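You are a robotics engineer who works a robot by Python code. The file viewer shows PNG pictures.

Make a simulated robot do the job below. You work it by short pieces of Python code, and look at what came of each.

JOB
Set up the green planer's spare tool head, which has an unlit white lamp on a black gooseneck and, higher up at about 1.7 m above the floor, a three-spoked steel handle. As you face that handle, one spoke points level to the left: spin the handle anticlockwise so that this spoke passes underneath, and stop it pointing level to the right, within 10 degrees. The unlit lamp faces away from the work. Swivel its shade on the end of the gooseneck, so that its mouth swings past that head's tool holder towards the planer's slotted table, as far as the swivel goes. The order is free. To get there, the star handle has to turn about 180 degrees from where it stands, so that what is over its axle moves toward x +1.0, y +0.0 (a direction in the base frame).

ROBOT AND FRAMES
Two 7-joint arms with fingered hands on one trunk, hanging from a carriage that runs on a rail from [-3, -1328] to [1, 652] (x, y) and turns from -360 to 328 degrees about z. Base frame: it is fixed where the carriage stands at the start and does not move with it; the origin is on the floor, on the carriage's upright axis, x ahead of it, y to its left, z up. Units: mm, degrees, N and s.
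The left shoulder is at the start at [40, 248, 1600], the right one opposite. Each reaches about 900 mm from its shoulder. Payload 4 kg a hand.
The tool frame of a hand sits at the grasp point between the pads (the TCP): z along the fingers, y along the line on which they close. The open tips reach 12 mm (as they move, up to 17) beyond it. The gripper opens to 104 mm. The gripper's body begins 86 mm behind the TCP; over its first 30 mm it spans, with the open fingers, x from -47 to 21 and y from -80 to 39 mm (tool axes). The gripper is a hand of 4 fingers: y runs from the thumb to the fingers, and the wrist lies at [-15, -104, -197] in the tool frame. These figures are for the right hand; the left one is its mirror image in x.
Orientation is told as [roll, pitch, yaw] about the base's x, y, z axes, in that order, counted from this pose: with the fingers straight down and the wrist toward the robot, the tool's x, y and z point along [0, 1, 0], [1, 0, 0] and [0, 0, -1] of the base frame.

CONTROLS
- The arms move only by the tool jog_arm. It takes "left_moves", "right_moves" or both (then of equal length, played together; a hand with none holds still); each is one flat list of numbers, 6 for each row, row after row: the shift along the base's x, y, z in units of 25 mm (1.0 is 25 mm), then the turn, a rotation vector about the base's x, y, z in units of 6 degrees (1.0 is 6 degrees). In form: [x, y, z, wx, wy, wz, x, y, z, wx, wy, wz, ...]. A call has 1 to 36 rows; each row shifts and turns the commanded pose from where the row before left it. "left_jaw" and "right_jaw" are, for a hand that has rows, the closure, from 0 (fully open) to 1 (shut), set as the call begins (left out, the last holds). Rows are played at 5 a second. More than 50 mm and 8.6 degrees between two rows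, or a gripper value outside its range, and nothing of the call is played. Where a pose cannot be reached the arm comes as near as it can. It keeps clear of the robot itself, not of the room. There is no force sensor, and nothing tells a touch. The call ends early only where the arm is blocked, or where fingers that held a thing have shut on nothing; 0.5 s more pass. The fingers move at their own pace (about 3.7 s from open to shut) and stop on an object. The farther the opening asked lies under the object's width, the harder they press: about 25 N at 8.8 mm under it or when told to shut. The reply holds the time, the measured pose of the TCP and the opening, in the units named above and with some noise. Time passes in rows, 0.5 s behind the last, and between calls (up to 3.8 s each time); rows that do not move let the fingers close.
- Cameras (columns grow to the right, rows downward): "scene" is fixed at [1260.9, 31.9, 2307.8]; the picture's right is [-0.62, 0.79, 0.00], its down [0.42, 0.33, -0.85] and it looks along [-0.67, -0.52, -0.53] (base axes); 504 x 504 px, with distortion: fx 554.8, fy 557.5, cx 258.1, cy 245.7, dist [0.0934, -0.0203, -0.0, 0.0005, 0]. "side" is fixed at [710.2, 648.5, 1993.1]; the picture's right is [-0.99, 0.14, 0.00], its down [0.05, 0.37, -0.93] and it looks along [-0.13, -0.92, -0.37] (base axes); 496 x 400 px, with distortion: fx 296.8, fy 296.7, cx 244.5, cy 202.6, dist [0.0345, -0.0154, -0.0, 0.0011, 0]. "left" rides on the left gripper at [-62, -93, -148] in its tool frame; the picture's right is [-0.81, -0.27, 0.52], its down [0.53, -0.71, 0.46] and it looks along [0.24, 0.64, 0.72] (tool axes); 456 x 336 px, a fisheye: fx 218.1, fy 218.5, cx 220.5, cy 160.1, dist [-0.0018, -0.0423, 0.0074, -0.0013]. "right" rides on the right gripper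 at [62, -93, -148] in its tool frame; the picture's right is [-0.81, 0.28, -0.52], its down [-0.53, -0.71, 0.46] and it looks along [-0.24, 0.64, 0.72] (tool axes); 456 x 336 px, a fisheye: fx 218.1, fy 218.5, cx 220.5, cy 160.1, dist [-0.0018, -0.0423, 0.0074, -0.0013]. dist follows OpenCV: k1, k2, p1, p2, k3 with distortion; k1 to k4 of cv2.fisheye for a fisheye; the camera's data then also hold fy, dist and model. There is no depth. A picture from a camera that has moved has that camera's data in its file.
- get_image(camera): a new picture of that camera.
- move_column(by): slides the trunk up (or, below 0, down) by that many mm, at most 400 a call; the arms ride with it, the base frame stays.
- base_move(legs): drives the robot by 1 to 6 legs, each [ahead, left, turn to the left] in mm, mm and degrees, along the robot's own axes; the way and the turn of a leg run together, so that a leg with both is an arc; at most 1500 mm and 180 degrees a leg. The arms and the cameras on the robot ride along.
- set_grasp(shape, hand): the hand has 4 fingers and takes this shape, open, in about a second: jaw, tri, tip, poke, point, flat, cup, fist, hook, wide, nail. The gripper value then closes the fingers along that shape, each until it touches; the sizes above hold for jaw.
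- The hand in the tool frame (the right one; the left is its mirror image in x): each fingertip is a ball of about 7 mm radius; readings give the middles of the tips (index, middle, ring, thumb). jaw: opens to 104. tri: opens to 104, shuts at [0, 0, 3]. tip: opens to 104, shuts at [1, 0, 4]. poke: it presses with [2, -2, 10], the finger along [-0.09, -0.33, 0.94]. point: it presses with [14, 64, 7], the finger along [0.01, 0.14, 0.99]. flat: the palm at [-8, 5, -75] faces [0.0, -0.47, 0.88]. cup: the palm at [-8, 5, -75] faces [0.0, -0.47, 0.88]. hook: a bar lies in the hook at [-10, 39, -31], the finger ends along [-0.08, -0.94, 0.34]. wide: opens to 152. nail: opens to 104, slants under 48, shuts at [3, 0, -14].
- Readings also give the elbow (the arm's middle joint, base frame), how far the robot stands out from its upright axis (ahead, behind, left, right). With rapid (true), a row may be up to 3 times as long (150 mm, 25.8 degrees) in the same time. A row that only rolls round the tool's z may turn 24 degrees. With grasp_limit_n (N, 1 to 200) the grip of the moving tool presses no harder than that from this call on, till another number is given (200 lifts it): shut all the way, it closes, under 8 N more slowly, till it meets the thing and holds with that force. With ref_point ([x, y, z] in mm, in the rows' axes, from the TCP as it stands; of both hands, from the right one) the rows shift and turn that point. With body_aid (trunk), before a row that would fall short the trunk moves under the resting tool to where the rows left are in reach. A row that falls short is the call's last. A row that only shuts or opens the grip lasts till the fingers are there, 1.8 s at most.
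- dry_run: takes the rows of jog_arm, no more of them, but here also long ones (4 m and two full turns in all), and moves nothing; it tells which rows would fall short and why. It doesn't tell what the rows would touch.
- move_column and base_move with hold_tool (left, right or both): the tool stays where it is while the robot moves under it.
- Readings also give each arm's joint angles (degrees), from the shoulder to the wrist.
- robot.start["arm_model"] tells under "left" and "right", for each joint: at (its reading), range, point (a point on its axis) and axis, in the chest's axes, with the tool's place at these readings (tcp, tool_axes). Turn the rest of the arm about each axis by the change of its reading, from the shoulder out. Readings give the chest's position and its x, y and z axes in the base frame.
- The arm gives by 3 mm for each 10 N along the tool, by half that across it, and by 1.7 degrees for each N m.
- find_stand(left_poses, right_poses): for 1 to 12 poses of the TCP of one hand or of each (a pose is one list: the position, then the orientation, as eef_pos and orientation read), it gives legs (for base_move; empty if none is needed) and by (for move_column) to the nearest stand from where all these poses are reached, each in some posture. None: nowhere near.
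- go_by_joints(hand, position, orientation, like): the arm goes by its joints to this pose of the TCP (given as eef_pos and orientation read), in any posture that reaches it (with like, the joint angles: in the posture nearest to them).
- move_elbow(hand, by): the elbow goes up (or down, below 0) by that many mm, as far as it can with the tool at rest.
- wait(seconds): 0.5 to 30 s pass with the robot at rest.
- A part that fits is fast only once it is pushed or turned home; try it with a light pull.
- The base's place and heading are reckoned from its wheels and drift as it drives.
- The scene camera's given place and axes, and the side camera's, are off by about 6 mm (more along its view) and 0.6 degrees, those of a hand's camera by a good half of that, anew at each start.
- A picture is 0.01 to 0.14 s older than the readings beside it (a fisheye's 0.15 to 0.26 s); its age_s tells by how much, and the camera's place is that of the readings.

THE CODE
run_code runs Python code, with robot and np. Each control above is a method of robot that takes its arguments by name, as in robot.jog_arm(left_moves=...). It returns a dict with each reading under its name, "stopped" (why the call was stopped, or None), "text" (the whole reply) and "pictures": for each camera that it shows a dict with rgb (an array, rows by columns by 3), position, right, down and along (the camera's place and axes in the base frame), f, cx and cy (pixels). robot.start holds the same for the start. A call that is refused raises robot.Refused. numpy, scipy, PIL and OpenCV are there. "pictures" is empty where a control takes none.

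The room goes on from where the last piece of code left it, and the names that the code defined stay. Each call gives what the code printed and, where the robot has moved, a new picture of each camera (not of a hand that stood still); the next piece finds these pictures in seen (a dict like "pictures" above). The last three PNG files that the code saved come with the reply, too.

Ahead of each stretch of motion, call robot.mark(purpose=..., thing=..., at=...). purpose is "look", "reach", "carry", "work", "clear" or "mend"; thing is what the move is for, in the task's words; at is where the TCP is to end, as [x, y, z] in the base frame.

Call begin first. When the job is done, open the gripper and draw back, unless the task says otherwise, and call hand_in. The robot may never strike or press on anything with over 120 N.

Request:
begin()

```text
The code runs in /workdir/runs/start0.
t: 0.0
left_eef_pos: [519.8, -48.2, 1130.9]
left_orientation: [0.1, 0.0, 0.0]
left_grip_width: 103.4
left_shape: jaw
left_fingertips: [[-6.0, 58.6, 2.8], [11.3, 58.6, 3.7], [27.9, 60.7, 0.2], [0.0, -59.5, 1.9]]
left_joint angles: [48.7, 12.7, -83.4, 84.6, 13.6, -73.8, 79.5]
left_elbow: [284.2, 287.7, 1389.9]
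right_eef_pos: [397.3, -437.8, 981.3]
right_orientation: [-0.1, 0.0, 0.0]
right_grip_width: 103.7
right_shape: jaw
right_fingertips: [[6.0, 58.0, 3.6], [-11.2, 59.1, 4.1], [-28.3, 59.1, 0.4], [0.6, -58.9, 2.4]]
right_joint angles: [-19.4, 39.8, -6.7, 87.4, 33.5, -27.5, 7.5]
right_elbow: [-16.7, -454.2, 1352.8]
trunk travel left (down, up): [-722.0, 41.0]
robot x, y, heading: [-0.6, 5.2, 0.0]
stands out: [596.0, 94.0, 357.0, 528.0]
chest position: [-1.6, -0.2, 1599.4]
chest axes: [[1.0, 0.0, 0.0], [0.0, 1.0, 0.0], [0.0, 0.0, 1.0]]
at 0 s; pictures: scene, right, left, side
```

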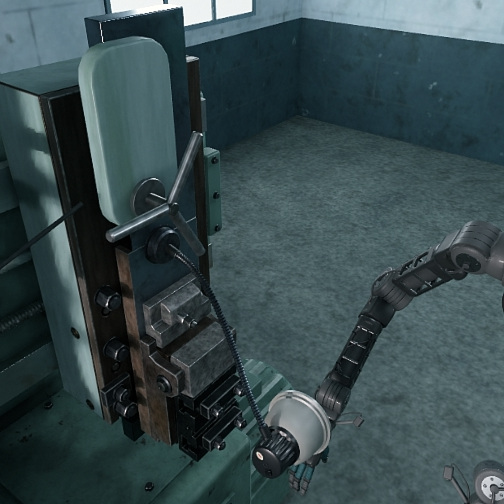

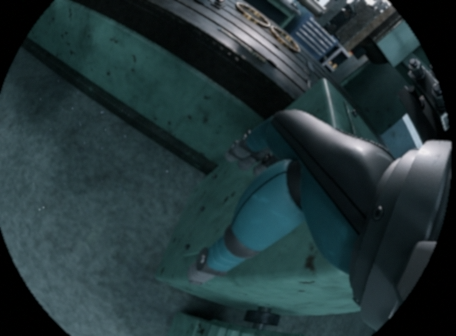

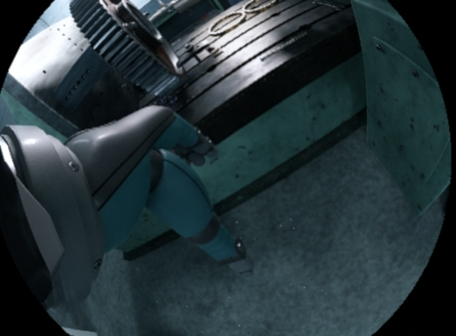

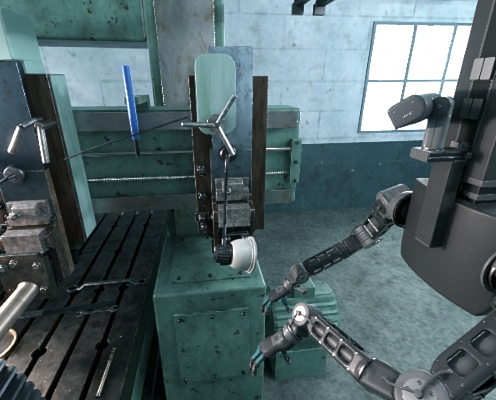

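```python
import cv2, json
from PIL import Image
S=robot.start
print(S.keys())
for k,v in S['pictures'].items():
    print(k,{a:(b if a!='rgb' else b.shape) for a,b in v.items()})
print(json.dumps(S['arm_model']))
def up(p,name,box=None,s=3):
    im=Image.fromarray(p['rgb'])
    if box: im=im.crop(box)
    im=im.resize((int(im.width*s),int(im.height*s)),Image.BICUBIC); im.save(name)
up(S['pictures']['scene'],'a.png',(80,110,360,504),3)
up(S['pictures']['side'],'b.png',(150,40,310,300),5)
```

```text
dict_keys(['stopped', 'text', 't', 'left_eef_pos', 'left_orientation', 'left_grip_width', 'left_shape', 'left_fingertips', 'left_joint angles', 'left_elbow', 'right_eef_pos', 'right_orientation', 'right_grip_width', 'right_shape', 'right_fingertips', 'right_joint angles', 'right_elbow', 'trunk travel left (down, up)', 'robot x, y, heading', 'stands out', 'chest position', 'chest axes', 'pictures', 'arm_model'])
scene {'position': array([1260.9,   31.9, 2307.8]), 'right': array([-0.6163,  0.7875,  0.    ]), 'down': array([ 0.4206,  0.3291, -0.8455]), 'along': array([-0.6658, -0.521 , -0.534 ]), 'f': 554.8, 'cx': 258.1, 'cy': 245.7, 'fy': 557.5, 'dist': array([ 0.0934, -0.0203, -0.    ,  0.0005,  0.    ]), 'model': 'radial', 'age_s': 0.107, 'rgb': (504, 504, 3)}
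right {'position': array([ 302.8, -375.3, 1128.5]), 'right': array([ 0.2746, -0.8094,  0.5191]), 'down': array([-0.713 , -0.5335, -0.4549]), 'along': array([ 0.6452, -0.2452, -0.7237]), 'f': 218.1, 'cx': 220.5, 'cy': 160.1, 'fy': 218.5, 'dist': array([-0.0018, -0.0423,  0.0074, -0.0013]), 'model': 'fisheye', 'age_s': 0.226, 'rgb': (336, 456, 3)}
left {'position': array([ 427.6, -110.4, 1277.7]), 'right': array([-0.2751, -0.8099, -0.5181]), 'down': array([-0.7129,  0.5335, -0.4552]), 'along': array([ 0.645 ,  0.2441, -0.7241]), 'f': 218.1, 'cx': 220.5, 'cy': 160.1, 'fy': 218.5, 'dist': array([-0.0018, -0.0423,  0.0074, -0.0013]), 'model': 'fisheye', 'age_s': 0.172, 'rgb': (336, 456, 3)}
side {'position': array([ 710.2,  648.5, 1993.1]), 'right': array([-0.9901,  0.1404,  0.    ]), 'down': array([ 0.0525,  0.3702, -0.9275]), 'along': array([-0.1302, -0.9183, -0.3739]), 'f': 296.8, 'cx': 244.5, 'cy': 202.6, 'fy': 296.7, 'dist': array([ 0.0345, -0.0154, -0.    ,  0.0011,  0.    ]), 'model': 'radial', 'age_s': 0.14, 'rgb': (400, 496, 3)}
{"left": {"at": [48.69, 12.67, -83.35, 84.59, 13.62, -73.83, 79.49], "range": [[-66.0, 170.0], [-23.0, 147.0], [-147.0, 147.0], [2.0, 144.0], [-164.0, 164.0], [-115.0, 115.0], [-172.0, 172.0]], "point": [[40.0, 176.5, 0.0], [40.0, 248.3, 0.0], [111.3, 269.6, -62.7], [285.2, 289.6, -210.7], [341.6, 192.9, -243.5], [415.2, -32.7, -271.5], [448.3, -32.7, -315.4]], "axis": [[0.0, -1.0, 0.0], [0.6602, 0.0, 0.7511], [-0.7328, -0.2193, 0.6441], [-0.6367, -0.113, -0.7628], [-0.3081, 0.9441, 0.1173], [-0.7852, -0.1827, -0.5916], [-0.6017, -0.0006, 0.7987]], "slides": [false, false, false, false, false, false, false], "tcp": [519.6, -47.6, -468.8], "tool_axes": [[-0.0005, 1.0, 0.0003], [1.0, 0.0005, -0.0002], [-0.0002, 0.0003, -1.0]]}, "right": {"at":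 [-19.36, 39.83, -6.73, 87.36, 33.48, -27.5, 7.49], "range": [[-66.0, 170.0], [-23.0, 147.0], [-147.0, 147.0], [2.0, 144.0], [-164.0, 164.0], [-115.0, 115.0], [-172.0, 172.0]], "point": [[40.0, -176.5, 0.0], [40.0, -248.3, 0.0], [15.2, -310.6, -70.5], [-14.6, -453.3, -247.4], [77.5, -466.3, -317.8], [292.5, -451.9, -421.3], [325.6, -451.9, -465.2]], "axis": [[0.0, -1.0, 0.0], [-0.9435, 0.0, 0.3315], [-0.2546, -0.6405, -0.7246], [0.3215, -0.7627, 0.5612], [0.8994, 0.0605, -0.433], [0.1047, -0.9914, 0.079], [0.6018, -0.0001, -0.7986]], "slides": [false, false, false, false, false, false, false], "tcp": [396.9, -436.9, -618.5], "tool_axes": [[-0.0006, 1.0, -0.0005], [1.0, 0.0006, 0.0], [0.0, -0.0005, -1.0]]}}
at 0 s; pictures: a.png, b.png
```

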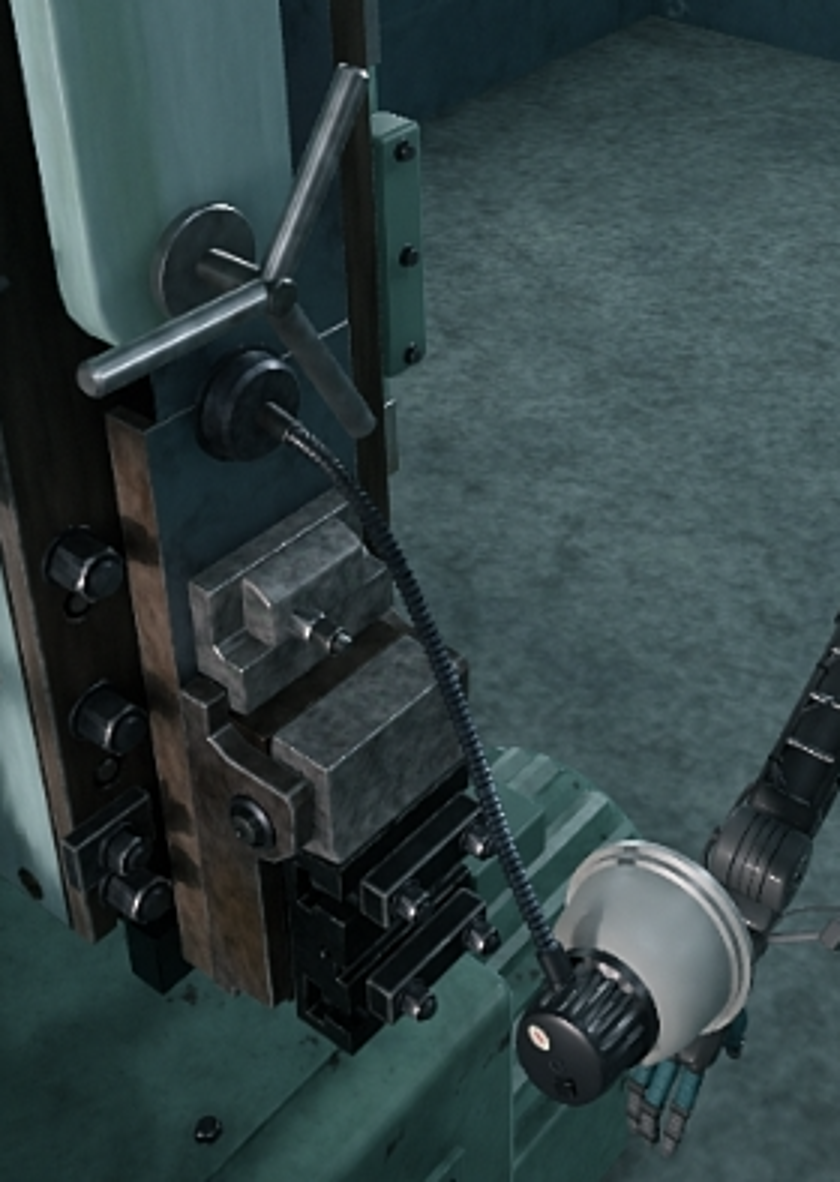

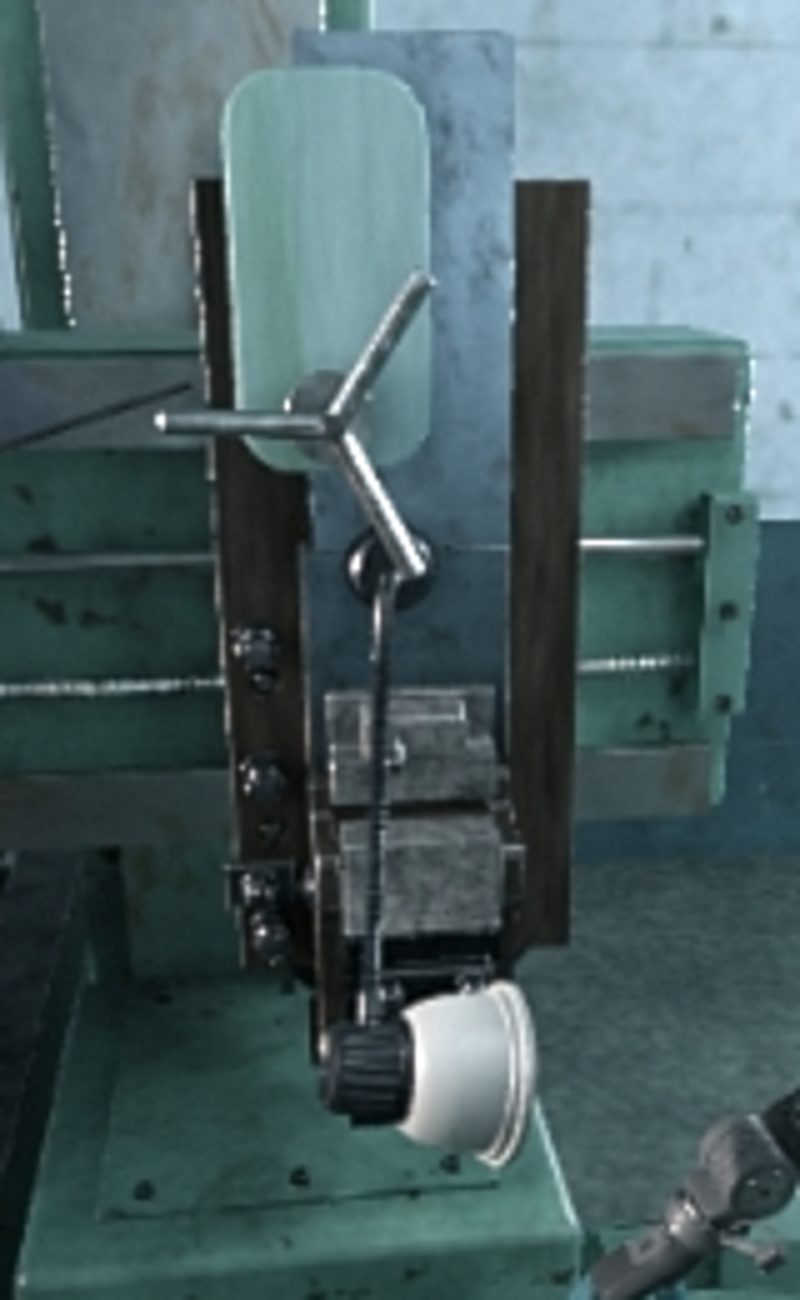

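```python
def K(p): return np.array([[p['f'],0,p['cx']],[0,p['fy'],p['cy']],[0,0,1.]])
def Rm(p): return np.array([p['right'],p['down'],p['along']])
def ray(p,uv):
    a=np.array([[uv]],float)
    if p['model']=='fisheye': n=cv2.fisheye.undistortPoints(a,K(p),np.array(p['dist'],float))[0,0]
    else: n=cv2.undistortPoints(a,K(p),np.array(p['dist'],float))[0,0]
    d=Rm(p).T@np.array([n[0],n[1],1]); return np.array(p['position'],float),d/np.linalg.norm(d)
def proj(p,X):
    X=np.atleast_2d(np.array(X,float)); c=(X-p['position'])@Rm(p).T
    if p['model']=='fisheye':
        r=np.hypot(c[:,0],c[:,1]); th=np.arctan2(r,c[:,2]); k=p['dist']
        td=th*(1+k[0]*th**2+k[1]*th**4+k[2]*th**6+k[3]*th**8)
        return np.c_[p['f']*td*c[:,0]/r+p['cx'],p['fy']*td*c[:,1]/r+p['cy']]
    return cv2.projectPoints(c,np.zeros(3),np.zeros(3),K(p),np.array(p['dist'],float))[0][:,0]
def tri(obs):
    A=np.zeros((3,3));b=np.zeros(3)
    for p,uv in obs:
        o,d=ray(p,uv);M=np.eye(3)-np.outer(d,d);A+=M;b+=M@o
    X=np.linalg.solve(A,b)
    return X,[np.round(proj(p,X)[0]-uv,1) for p,uv in obs]
def avg(cam,n=6):
    ims=[]
    for i in range(n):
        r=robot.get_image(camera=cam); p=r['pictures'][cam]; ims.append(p['rgb'].astype(float))
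    p=dict(p); p['rgb']=np.mean(ims,0).round().astype(np.uint8); return p,r
def crop(p,name,box,s,gam=0.75,pts=None,lines=None,grid=10):
    x0,y0,x1,y1=box
    im=(255*(p['rgb'][y0:y1,x0:x1]/255.)**gam).astype(np.uint8)
    im=cv2.resize(im,None,fx=s,fy=s,interpolation=cv2.INTER_CUBIC)
    T=lambda q:(int(round((q[0]-x0+.5)*s)),int(round((q[1]-y0+.5)*s)))
    if grid:
        for x in range((x0//grid+1)*grid,x1,grid):
            u=T((x,0))[0]; cv2.line(im,(u,0),(u,8),(255,255,0),1); cv2.putText(im,str(x),(u-12,20),0,0.4,(255,255,0),1)
        for y in range((y0//grid+1)*grid,y1,grid):
            u=T((0,y))[1]; cv2.line(im,(0,u),(8,u),(255,255,0),1); cv2.putText(im,str(y),(10,u+4),0,0.4,(255,255,0),1)
    if pts is not None:
        for q in pts: cv2.circle(im,T(q),2,(255,0,0),-1)
    if lines is not None:
        for L in lines:
            for a,b in zip(L[:-1],L[1:]): cv2.line(im,T(a),T(b),(255,0,0),1,cv2.LINE_AA)
    Image.fromarray(im).save(name)
sc0,r=avg('scene'); sd0,r=avg('side'); print(r['t'])
crop(sc0,'a.png',(95,120,225,275),7)
crop(sd0,'b.png',(170,85,250,170),12)
crop(sc0,'c.png',(235,375,345,490),9)
```

```text
Traceback (most recent call last):
  File "code2", line 43, in <module>
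    sc0,r=avg('scene'); sd0,r=avg('side'); print(r['t'])
                                                 ~^^^^^
KeyError: 't'
at 0 s; pictures: none, as the robot has not moved
```

```python
crop(sc0,'a.png',(95,120,225,275),7)
crop(sd0,'b.png',(170,85,250,170),12)
crop(sc0,'c.png',(235,375,345,490),9)
```

```text
at 0 s; pictures: a.png, b.png, c.png
```

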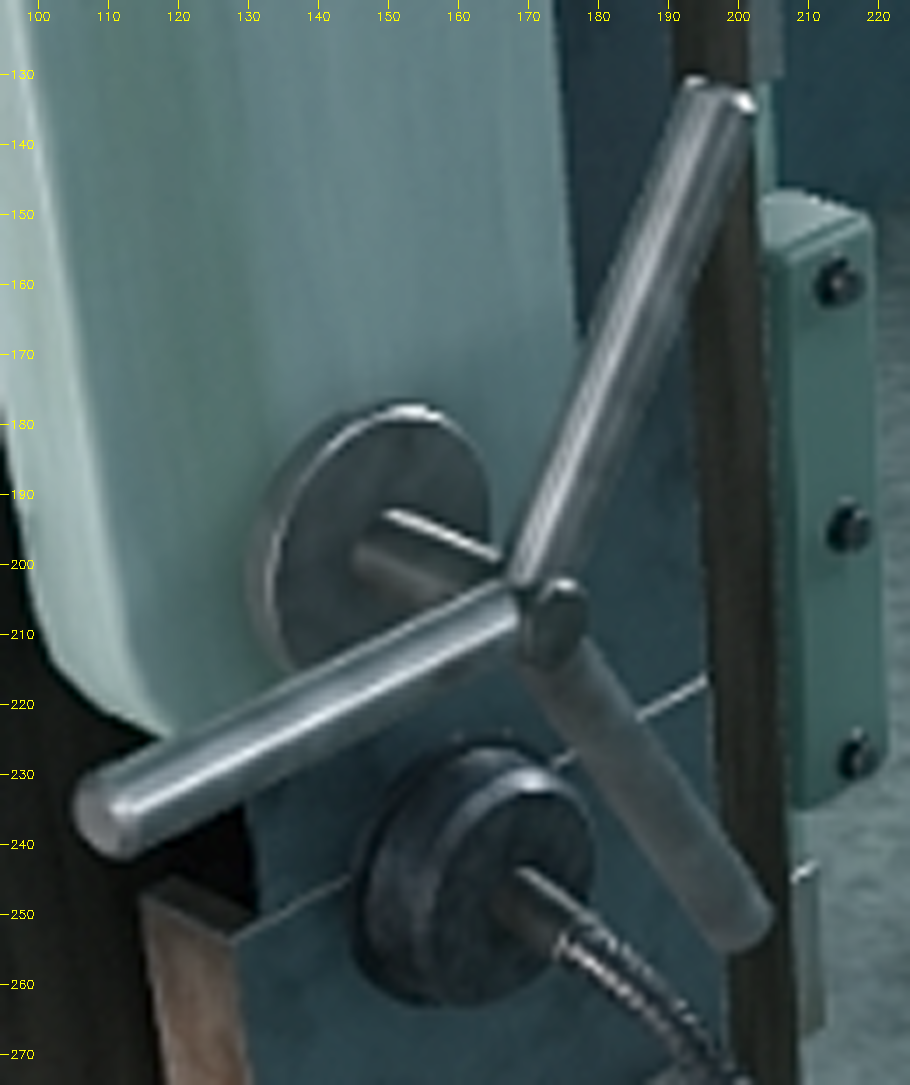

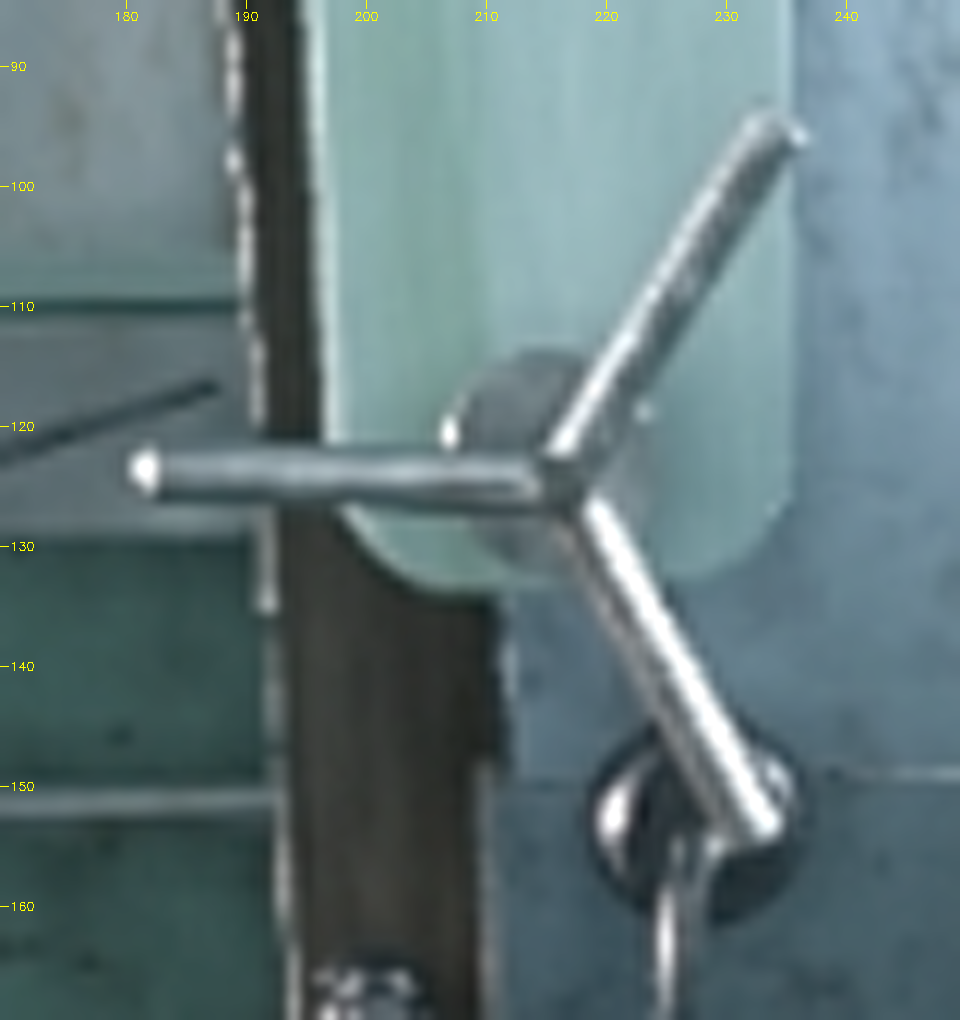

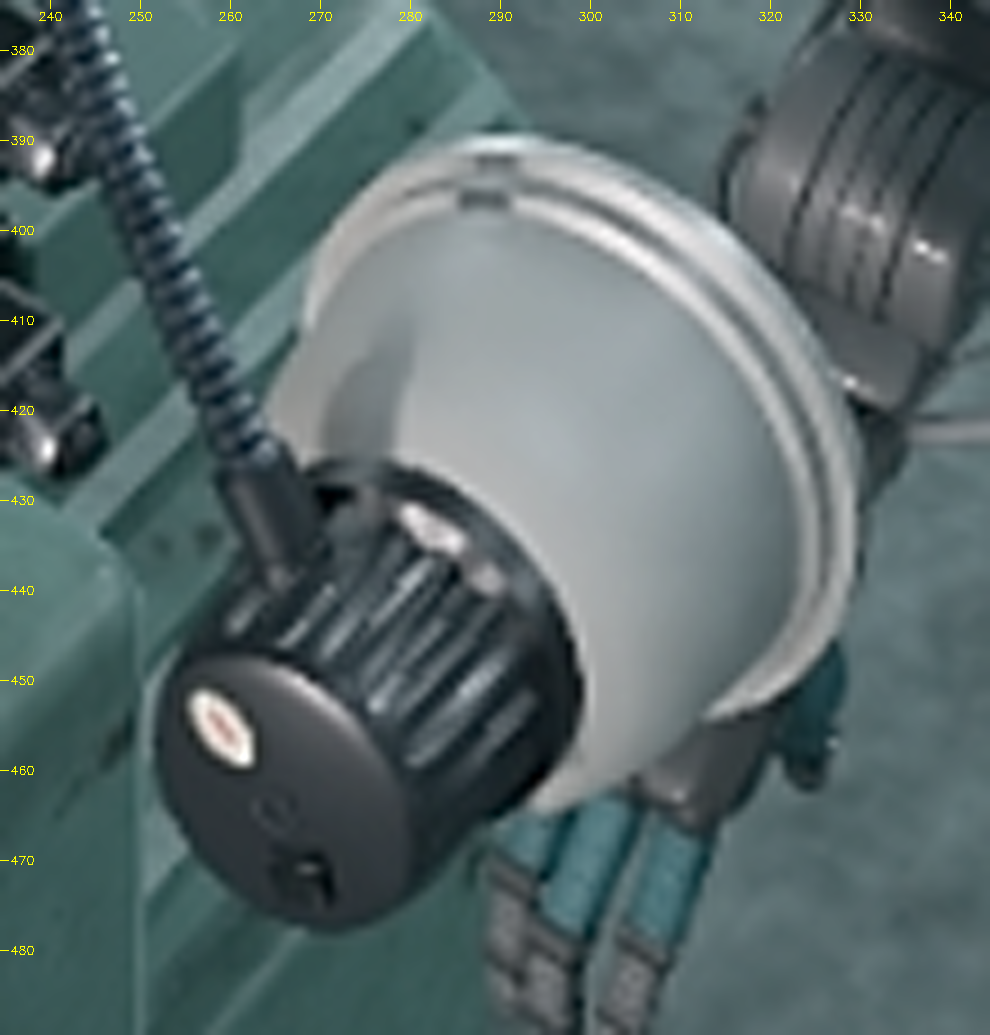

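```python
np.set_printoptions(precision=2,suppress=True,linewidth=150)
crop(sd0,'b.png',(200,215,270,285),14)
crop(sd0,'a.png',(0,0,496,400),2,grid=50)
P={'tipL':((109.5,236),(181,123.6)),'tipU':((197.5,133),(234.3,95)),'tipD':((200.5,252),(232,154.3)),'hubfront':((173.7,208.3),(216.3,124.6)),'disc':((149,197),(215,122.7)),'gbase':((168,247),(227.2,154)),}
for k,(a,b) in P.items(): print(k,*tri([(sc0,a),(sd0,b)]))
```

```text
tipL [ 794.1  -642.   1834.08] [array([ 0.3, -1.1]), array([-0.3,  0.4])]
tipU [ 570.38 -646.65 1943.09] [array([ 0.5, -1.4]), array([-0.3,  0.6])]
tipD [ 584.84 -644.53 1697.2 ] [array([ 0.5, -1.7]), array([-0.5,  0.7])]
hubfront [ 649.56 -640.71 1826.34] [array([ 0.6, -1.9]), array([-0.5,  0.7])]
disc [ 650.97 -704.89 1827.68] [array([ 0.3, -1.1]), array([-0.3,  0.4])]
gbase [ 598.4  -726.68 1682.02] [array([ 0.3, -0.9]), array([-0.2,  0.4])]
at 0 s; pictures: b.png, a.png
```

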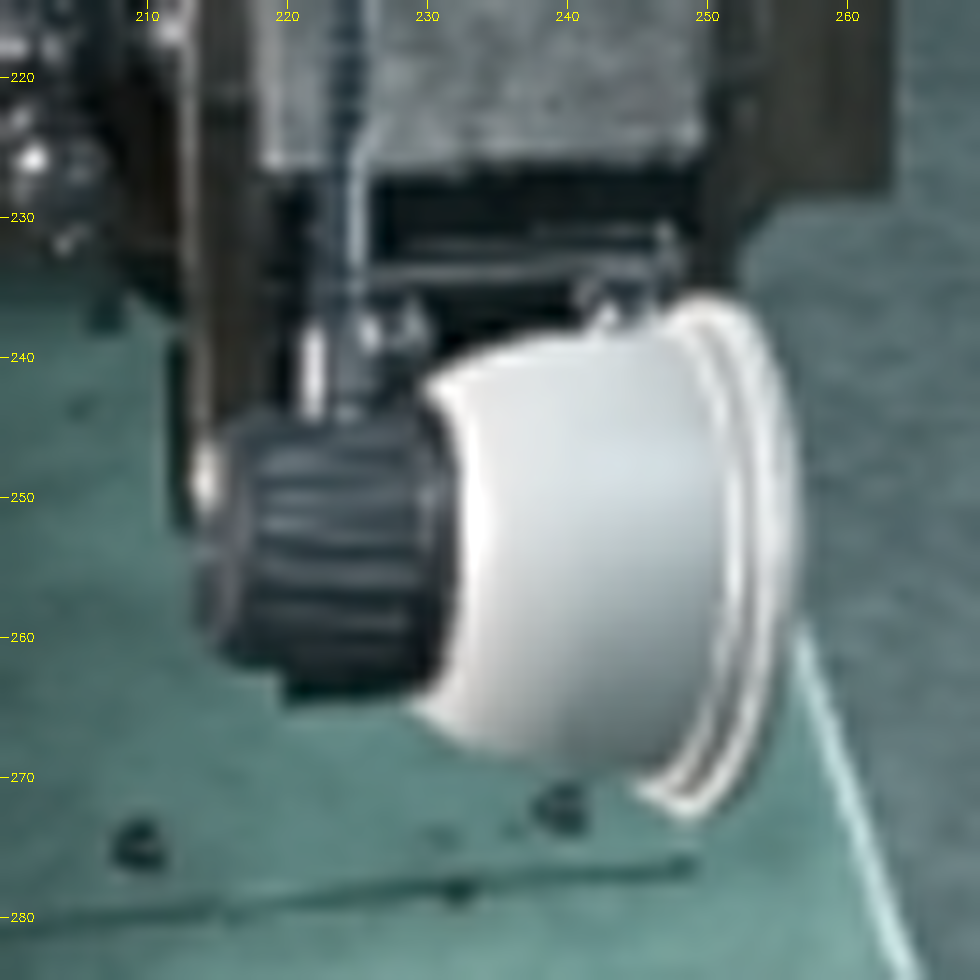

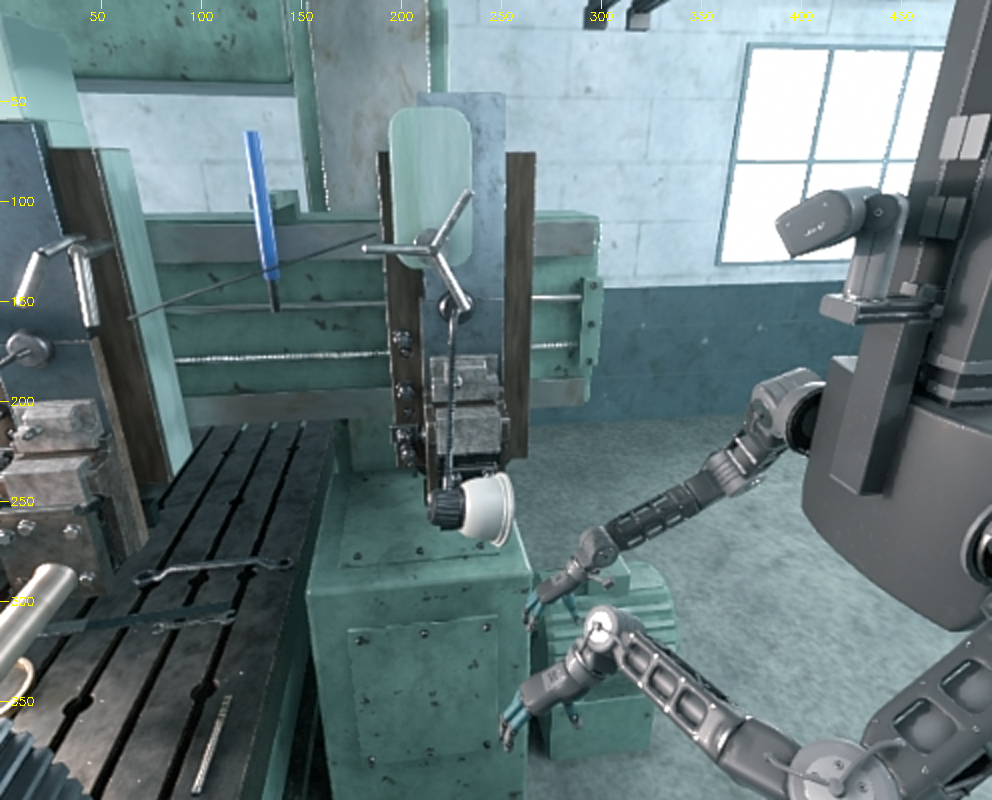

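```python
P={'sleeve_bot':((267.7,437.5),(223.3,244)),'sleeve_top':((262.5,426.5),(223.5,238)),'cap':((265,463.5),(214.7,253)),'label':((259,455),(214,248.5)),
'blockTL':((190,365),(218.3,209)),'blockBL':((193,398),(218.5,226.5)),'bolt1':((217,413),(227.5,238)),'bolt2':((239.5,391),(243.5,237)),'stud':((193,322.5),(229,190.5))}
for k,(a,b) in P.items(): print(k,*tri([(sc0,a),(sd0,b)]))
# gooseneck: scene pixel + side column
from scipy.optimize import least_squares
sidecurve=np.array([[227.2,154],[225.8,162],[226,180],[225.6,200],[224.6,220],[223.5,238],[223.3,244]])
for uv in [(176,252),(190,265),(205,284),(217,310),(231,342),(243,378),(253,404),(262.5,426.5)]:
    o,d=ray(sc0,uv)
    def f(t):
        q=proj(sd0,o+d*t[0])[0]; return q[0]-np.interp(q[1],sidecurve[:,1],sidecurve[:,0])
    t=least_squares(f,[1100]).x[0]; print(uv,o+d*t,proj(sd0,o+d*t))
crop(sd0,'a.png',(235,255,335,385),8)
crop(sc0,'b.png',(270,360,380,504),7)
```

```text
sleeve_bot [ 650.3  -419.93 1375.64] [array([ 0.5, -2.7]), array([-0.9,  1. ])]
sleeve_top [ 647.95 -435.06 1394.94] [array([ 0.6, -2.8]), array([-0.9,  1. ])]
cap [ 686.81 -399.06 1349.72] [array([ 0.4, -2.3]), array([-0.7,  0.8])]
label [ 687.85 -413.57 1362.98] [array([ 0.3, -1.8]), array([-0.6,  0.6])]
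blockTL [ 653.73 -630.21 1445.73] [array([ 0.2, -0.9]), array([-0.3,  0.3])]
blockBL [ 657.66 -623.99 1356.11] [array([ 0.5, -1.9]), array([-0.6,  0.7])]
bolt1 [ 621.91 -585.18 1309.02] [array([ 0.9, -3.7]), array([-1.2,  1.3])]
bolt2 [ 544.21 -583.55 1311.2 ] [array([ 0.6, -2.5]), array([-0.8,  0.9])]
stud [ 602.25 -662.69 1519.23] [array([ 0.9, -3.1]), array([-0.9,  1.1])]
(176, 252) [ 601.34 -701.23 1678.89] [[226.8  156.26]]
(190, 265) [ 609.   -654.48 1670.03] [[226.04 160.64]]
(205, 284) [ 614.   -610.17 1645.24] [[225.87 168.68]]
(217, 310) [ 617.45 -577.31 1597.31] [[225.97 181.47]]
(231, 342) [ 623.56 -536.83 1538.89] [[225.65 197.44]]
(243, 378) [ 631.92 -499.66 1468.54] [[224.79 216.1 ]]
(253, 404) [ 638.9  -468.2  1420.79] [[224.01 229.62]]
(262.5, 426.5) [ 644.8  -438.81 1380.88] [[223.38 241.49]]
at 0 s; pictures: a.png, b.png
```

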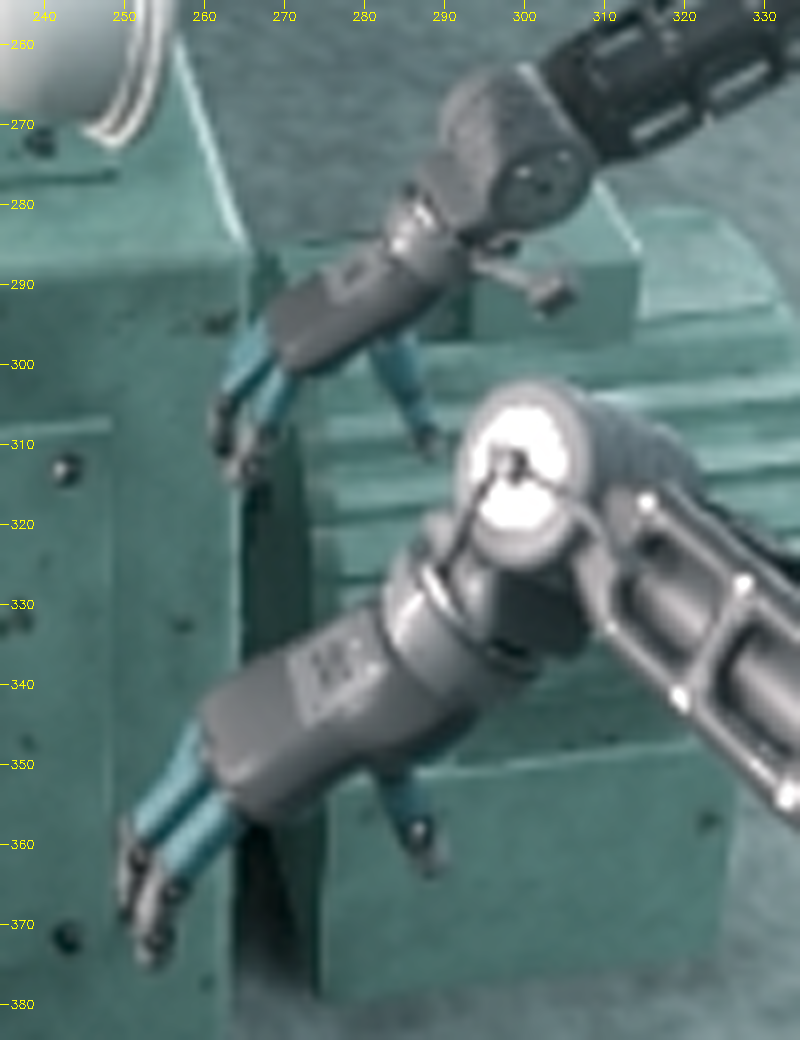

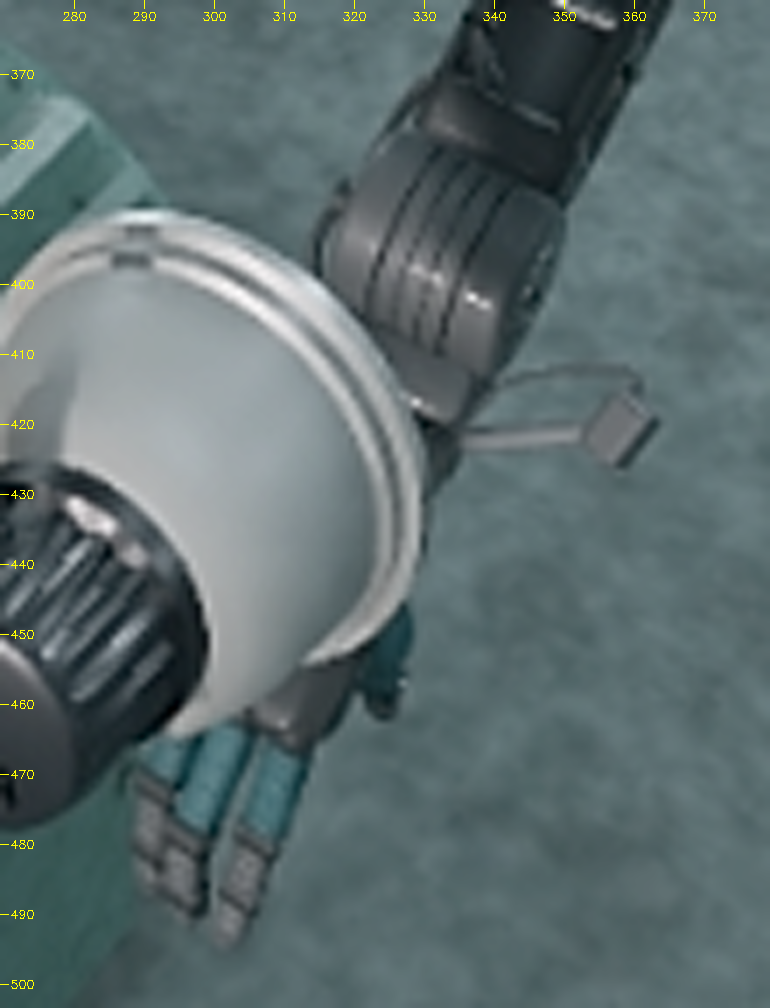

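```python
from scipy.spatial.transform import Rotation as Ro
R0=np.array([[0,1,0],[1,0,0],[0,0,-1.]]).T
def o2R(o): return Ro.from_euler('xyz',o,degrees=True).as_matrix()@R0
def R2o(R): return Ro.from_matrix(R@R0.T).as_euler('xyz',degrees=True)
def pose(r,h): return np.array(r[h+'_eef_pos'],float),o2R(r[h+'_orientation'])
def tips(r,h):
    p,R=pose(r,h); return p+np.array(r[h+'_fingertips'])@R.T
def marks(r,h):
    p,R=pose(r,h); s=1 if h=='right' else -1
    return np.r_[tips(r,h),p+np.array([[62*s,-93,-148],[-15*s,-104,-197]])@R.T]
M=np.r_[marks(S,'right'),marks(S,'left')]
print(proj(sd0,M));print(proj(sc0,M))
crop(sd0,'a.png',(235,255,335,385),8,pts=proj(sd0,M))
crop(sc0,'b.png',(270,360,380,504),7,pts=proj(sc0,M))
```

```text
[[265.93 314.76]
 [264.95 312.25]
 [264.24 309.1 ]
 [289.73 311.31]
 [303.02 293.38]
 [300.66 273.5 ]
 [254.27 365.12]
 [255.18 370.03]
 [255.46 373.98]
 [289.63 362.2 ]
 [296.45 311.9 ]
 [308.58 316.71]]
[[307.94 486.92]
 [302.27 483.6 ]
 [296.99 479.04]
 [329.57 455.2 ]
 [360.16 421.25]
 [338.27 391.34]
 [438.36 595.62]
 [447.05 602.17]
 [455.52 608.31]
 [463.37 549.23]
 [451.98 474.56]
 [497.56 477.11]]
at 0 s; pictures: a.png, b.png
```

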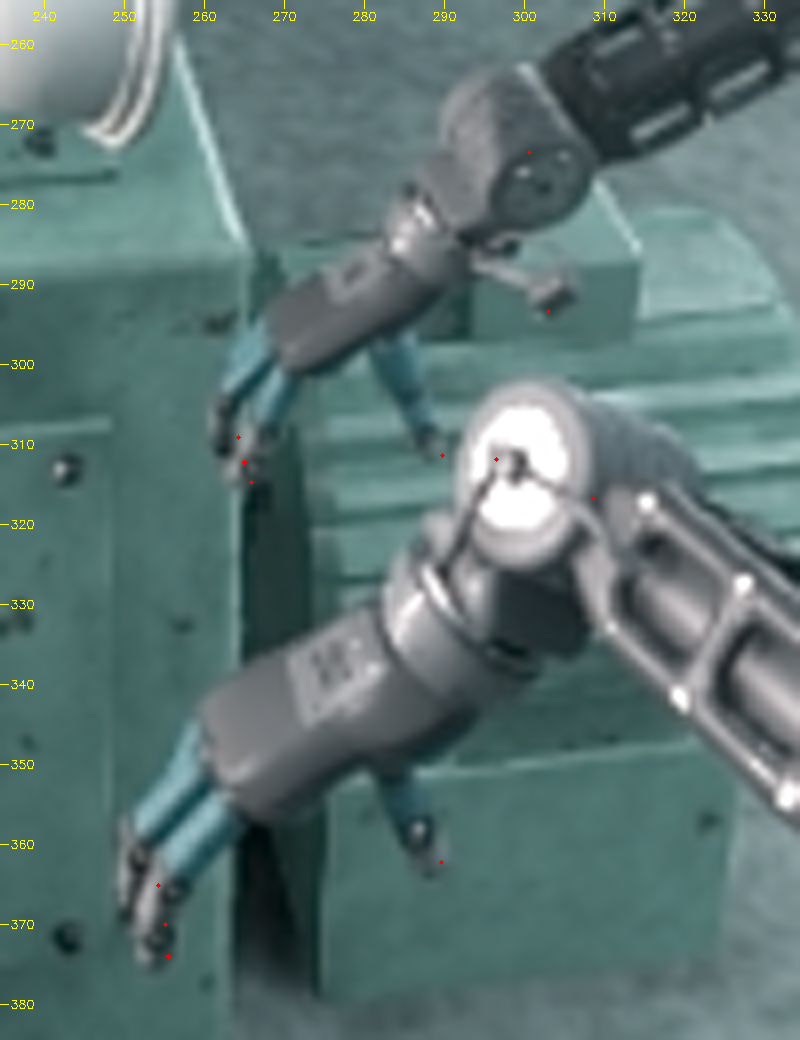

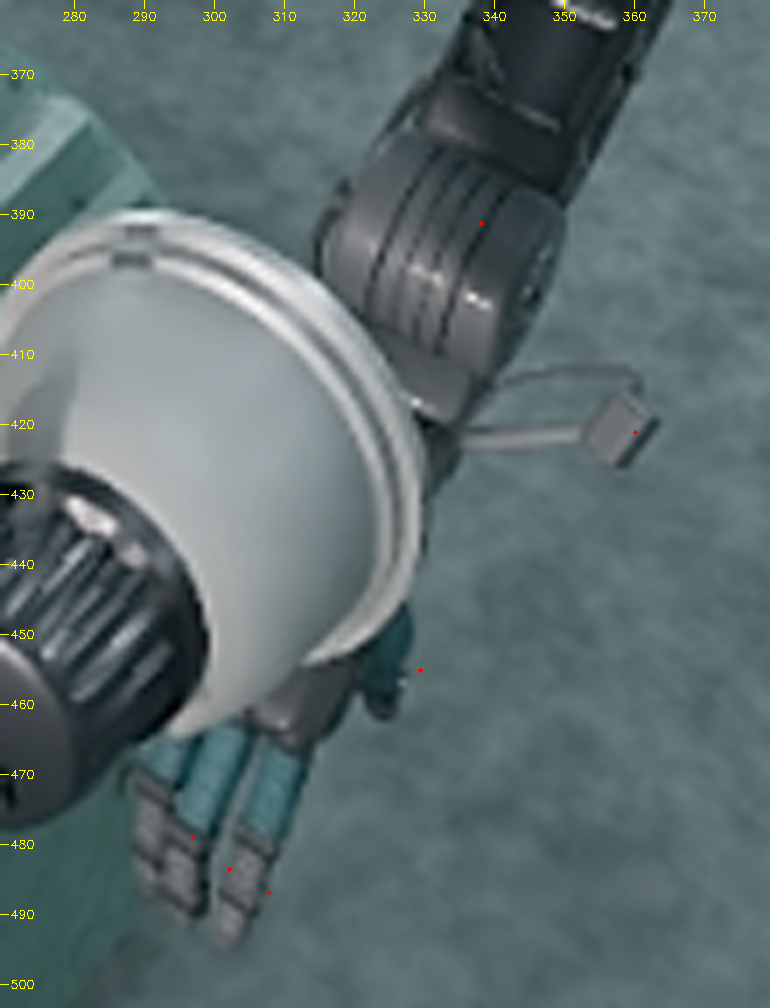

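```python
def adj(p,x):
    q=dict(p); R=Ro.from_rotvec(np.radians(x[:3])).as_matrix()
    for k in ('right','down','along'): q[k]=R@p[k]
    q['position']=p['position']+x[3:6]; return q
known=[('sc',M[0],(302.2,491.3)),('sc',M[1],(296.5,487.7)),('sc',M[2],(291.3,483.7)),('sc',M[3],(324,459.5)),
('sd',M[0],(264.2,314)),('sd',M[3],(288.2,310.7)),('sd',M[9],(287.8,362)),('sd',M[8],(253.6,373.7))]
pairs={'tipL':((109.5,236),(181,123.6)),'tipU':((197.5,133),(234.3,95)),'tipD':((200.5,252),(232,154.3)),'hubfront':((173.7,208.3),(216.3,124.6)),'disc':((149,197),(215,122.7)),'gbase':((168,247),(227.2,154)),
'sleeve_bot':((267.7,437.5),(223.3,244)),'sleeve_top':((262.5,426.5),(223.5,238)),'cap':((265,463.5),(214.7,253)),'label':((259,455),(214,248.5)),
'blockTL':((190,365),(218.3,209)),'blockBL':((193,398),(218.5,226.5)),'bolt1':((217,413),(227.5,238)),'bolt2':((239.5,391),(243.5,237))}
def res(x):
    a,b=adj(sc0,x[:6]),adj(sd0,x[6:]); r=[]
    for c,X,uv in known: r+=list((proj(a if c=='sc' else b,X)[0]-uv)/0.6)
    for k,(u,v) in pairs.items():
        X,_=tri([(a,u),(b,v)]); r+=list((proj(a,X)[0]-u)/0.8)+list((proj(b,X)[0]-v)/0.6)
    r+=list(x/np.array([.4]*3+[5]*3+[.4]*3+[5]*3)); return r
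cal=least_squares(res,np.zeros(12),diff_step=1e-3).x; print(cal)
SC,SD=adj(sc0,cal[:6]),adj(sd0,cal[6:])
W={}
for k,(a,b) in pairs.items():
    W[k],e=tri([(SC,a),(SD,b)]); print(k,W[k],e)
```

```text
[ 0.28  0.54 -0.1  -4.08 -1.56 -0.63  0.15  0.09 -0.07 -2.65  0.44  1.4 ]
tipL [ 787.79 -637.38 1834.53] [array([-0.1,  0.4]), array([ 0.1, -0.1])]
tipU [ 564.86 -643.55 1944.06] [array([-0. ,  0.2]), array([ 0. , -0.1])]
tipD [ 578.48 -638.93 1699.29] [array([ 0. , -0.1]), array([-0.,  0.])]
hubfront [ 643.51 -636.34 1827.43] [array([ 0.1, -0.4]), array([-0.1,  0.1])]
disc [ 644.91 -700.16 1828.6 ] [array([-0.1,  0.4]), array([ 0.1, -0.2])]
gbase [ 591.94 -720.39 1683.97] [array([-0.2,  0.6]), array([ 0.2, -0.2])]
sleeve_bot [ 642.74 -412.31 1380.86] [array([ 0.1, -0.6]), array([-0.2,  0.2])]
sleeve_top [ 640.45 -427.55 1399.9 ] [array([ 0.2, -0.7]), array([-0.2,  0.3])]
cap [ 679.   -391.29 1355.18] [array([ 0., -0.]), array([-0.,  0.])]
label [ 680.08 -405.83 1368.27] [array([-0. ,  0.4]), array([ 0.1, -0.1])]
blockTL [ 646.31 -621.92 1449.72] [array([-0.2,  0.9]), array([ 0.3, -0.3])]
blockBL [ 649.88 -614.85 1361.02] [array([ 0., -0.]), array([-0.,  0.])]
bolt1 [ 614.13 -575.96 1314.59] [array([ 0.4, -1.8]), array([-0.6,  0.6])]
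bolt2 [ 536.88 -574.34 1317.1 ] [array([ 0.2, -0.6]), array([-0.2,  0.2])]
at 0 s; pictures: none, as the robot has not moved
```

```python
def un(pts,box,s): return np.array(pts,float)/s+np.array(box[:2])-0.5
bs=(235,375);bd=(200,215)
sil={'rim':[(SC,un([(303,320),(320,240),(370,185),(430,147),(520,132),(600,150),(700,205),(780,280),(830,365),(860,460),(860,540),(845,630),(790,692),(720,722)],bs,9)),
(SD,un([(670,312),(700,294),(745,310),(780,380),(800,480),(798,580),(780,680),(750,770),(700,818),(645,797)],bd,14))],
'shade':[(SC,un([(268,410),(290,360),(540,814),(600,790),(660,752)],bs,9)),(SD,un([(428,380),(480,352),(550,334),(630,325),(420,712),(470,745),(540,765),(610,778)],bd,14))],
'hous':[(SC,un([(155,740),(170,660),(220,585),(175,820),(240,900),(330,932),(400,905),(480,835),(560,755),(585,690),(560,600),(490,505),(400,460)],bs,9)),
(SD,un([(192,500),(192,600),(220,660),(270,675),(230,420),(280,408),(400,400),(445,440),(462,540),(450,640),(400,700)],bd,14))]}
def basis(a):
    a=a/np.linalg.norm(a); u=np.cross(a,[0,0,1.]); 
    if np.linalg.norm(u)<1e-3:u=np.array([1.,0,0])
    u/=np.linalg.norm(u); return u,np.cross(a,u)
th=np.linspace(0,2*np.pi,73)
def circ(c,a,r):
    u,v=basis(a); return c+r*(np.outer(np.cos(th),u)+np.outer(np.sin(th),v))
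def dirv(az,el):
    az,el=np.radians([az,el]); return np.array([np.cos(el)*np.cos(az),np.cos(el)*np.sin(az),np.sin(el)])
def lampc(c,a,q):
    r0,L1,r1,r2,r3,r4,L3,r5=q
    return {'hous':[circ(c,a,r0-3),circ(c+a*4,a,r0),circ(c+a*L1,a,r1)],
     'shade':[circ(c+a*L1,a,r2),circ(c+a*(L1+20),a,r3),circ(c+a*(L3-12),a,r4)],
     'rim':[circ(c+a*(L3-12),a,r5-3),circ(c+a*(L3-4),a,r5),circ(c+a*L3,a,r5)]}
from scipy.spatial import ConvexHull
def sdist(p,C,pts):
    q=proj(p,np.vstack(C)); E=ConvexHull(q).equations
    return (pts@E[:,:2].T+E[:,2]).max(1)
def res(x):
    C=lampc(x[:3],dirv(*x[3:5]),x[5:]); r=[]
    for k in sil:
        for p,pts in sil[k]: r+=list(sdist(p,C[k],pts))
    r+=list(proj(SC,x[:3])[0]-(265,464)); r+=list((x[5:]-x0[5:])/30)
    return r
x0=np.r_[W['cap'],190,0,32,60,40,42,55,62,135,72]
f=least_squares(res,x0); xl=f.x; print(xl,np.std(f.fun)); La=dirv(*xl[3:5]); print(La)
C=lampc(xl[:3],La,xl[5:]); AL=[c for k in C for c in C[k]]
crop(SC,'a.png',(235,375,345,490),8,lines=[proj(SC,c) for c in AL])
crop(SD,'b.png',(200,215,270,285),12,lines=[proj(SD,c) for c in AL])
d=W['sleeve_bot']-xl[:3]; print(d@La,d-(d@La)*La)
G=[]
for uv in [(176,252),(190,265),(205,284),(217,310),(231,342),(243,378),(253,404),(262.5,426.5)]:
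    o,d=ray(SC,uv)
    def f(t):
        q=proj(SD,o+d*t[0])[0]; return q[0]-np.interp(q[1],sidecurve[:,1],sidecurve[:,0])
    t=least_squares(f,[1100]).x[0]; G.append(o+d*t); print(uv,o+d*t)
```

```text
[ 679.5  -390.92 1356.79  186.73  -11.3    34.23   63.76   43.57   48.22   57.02   69.69  151.5    76.25] 0.35602350309460856
[-0.97 -0.11 -0.2 ]
33.54286629141561 [ -4.1  -17.53  30.63]
(176, 252) [ 595.64 -692.47 1686.2 ]
(190, 265) [ 603.26 -646.04 1677.61]
(205, 284) [ 609.75 -600.35 1654.89]
(217, 310) [ 612.94 -567.47 1607.81]
(231, 342) [ 618.88 -526.85 1550.63]
(243, 378) [ 626.81 -489.59 1481.55]
(253, 404) [ 633.56 -458.1  1434.82]
(262.5, 426.5) [ 639.64 -428.47 1396.35]
at 0 s; pictures: a.png, b.png
```

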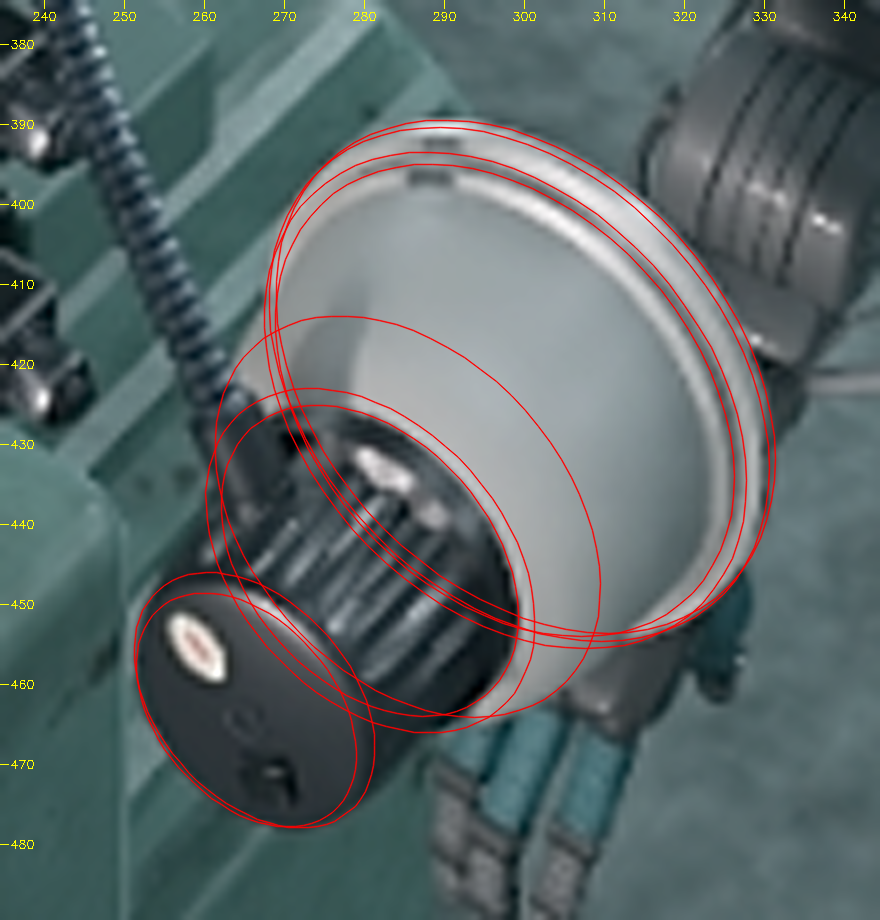

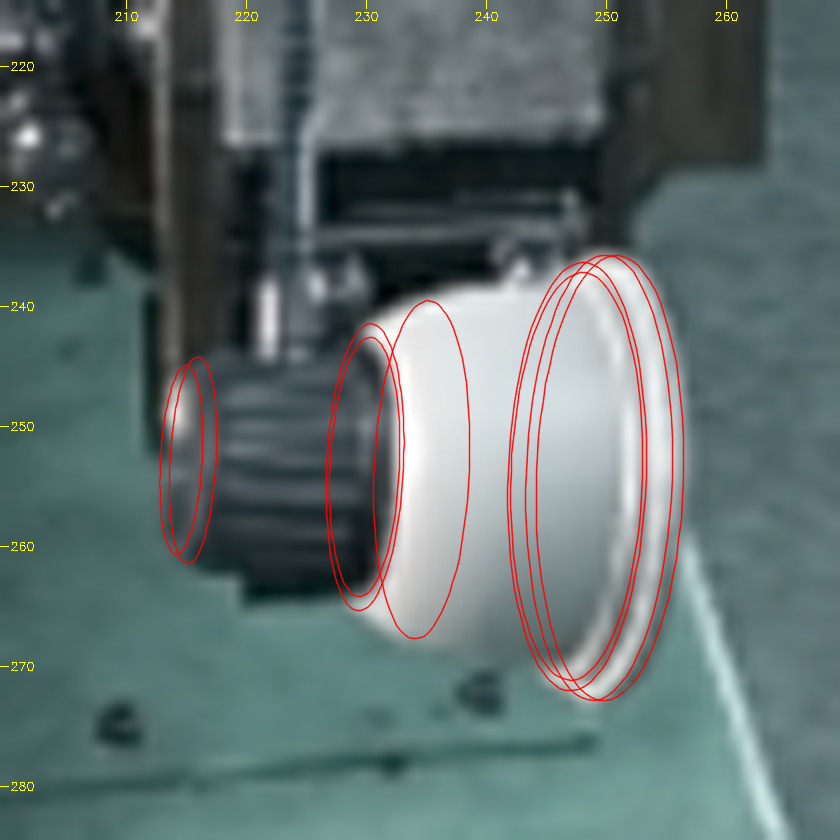

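```python
crop(SC,'a.png',(0,0,504,504),2,gam=0.55,grid=50)
crop(SD,'b.png',(0,30,320,400),3,gam=0.6,grid=20)
crop(S['pictures']['left'],'c.png',(0,0,456,336),2,gam=0.6,grid=50)
```

```text
at 0 s; pictures: a.png, b.png, c.png
```

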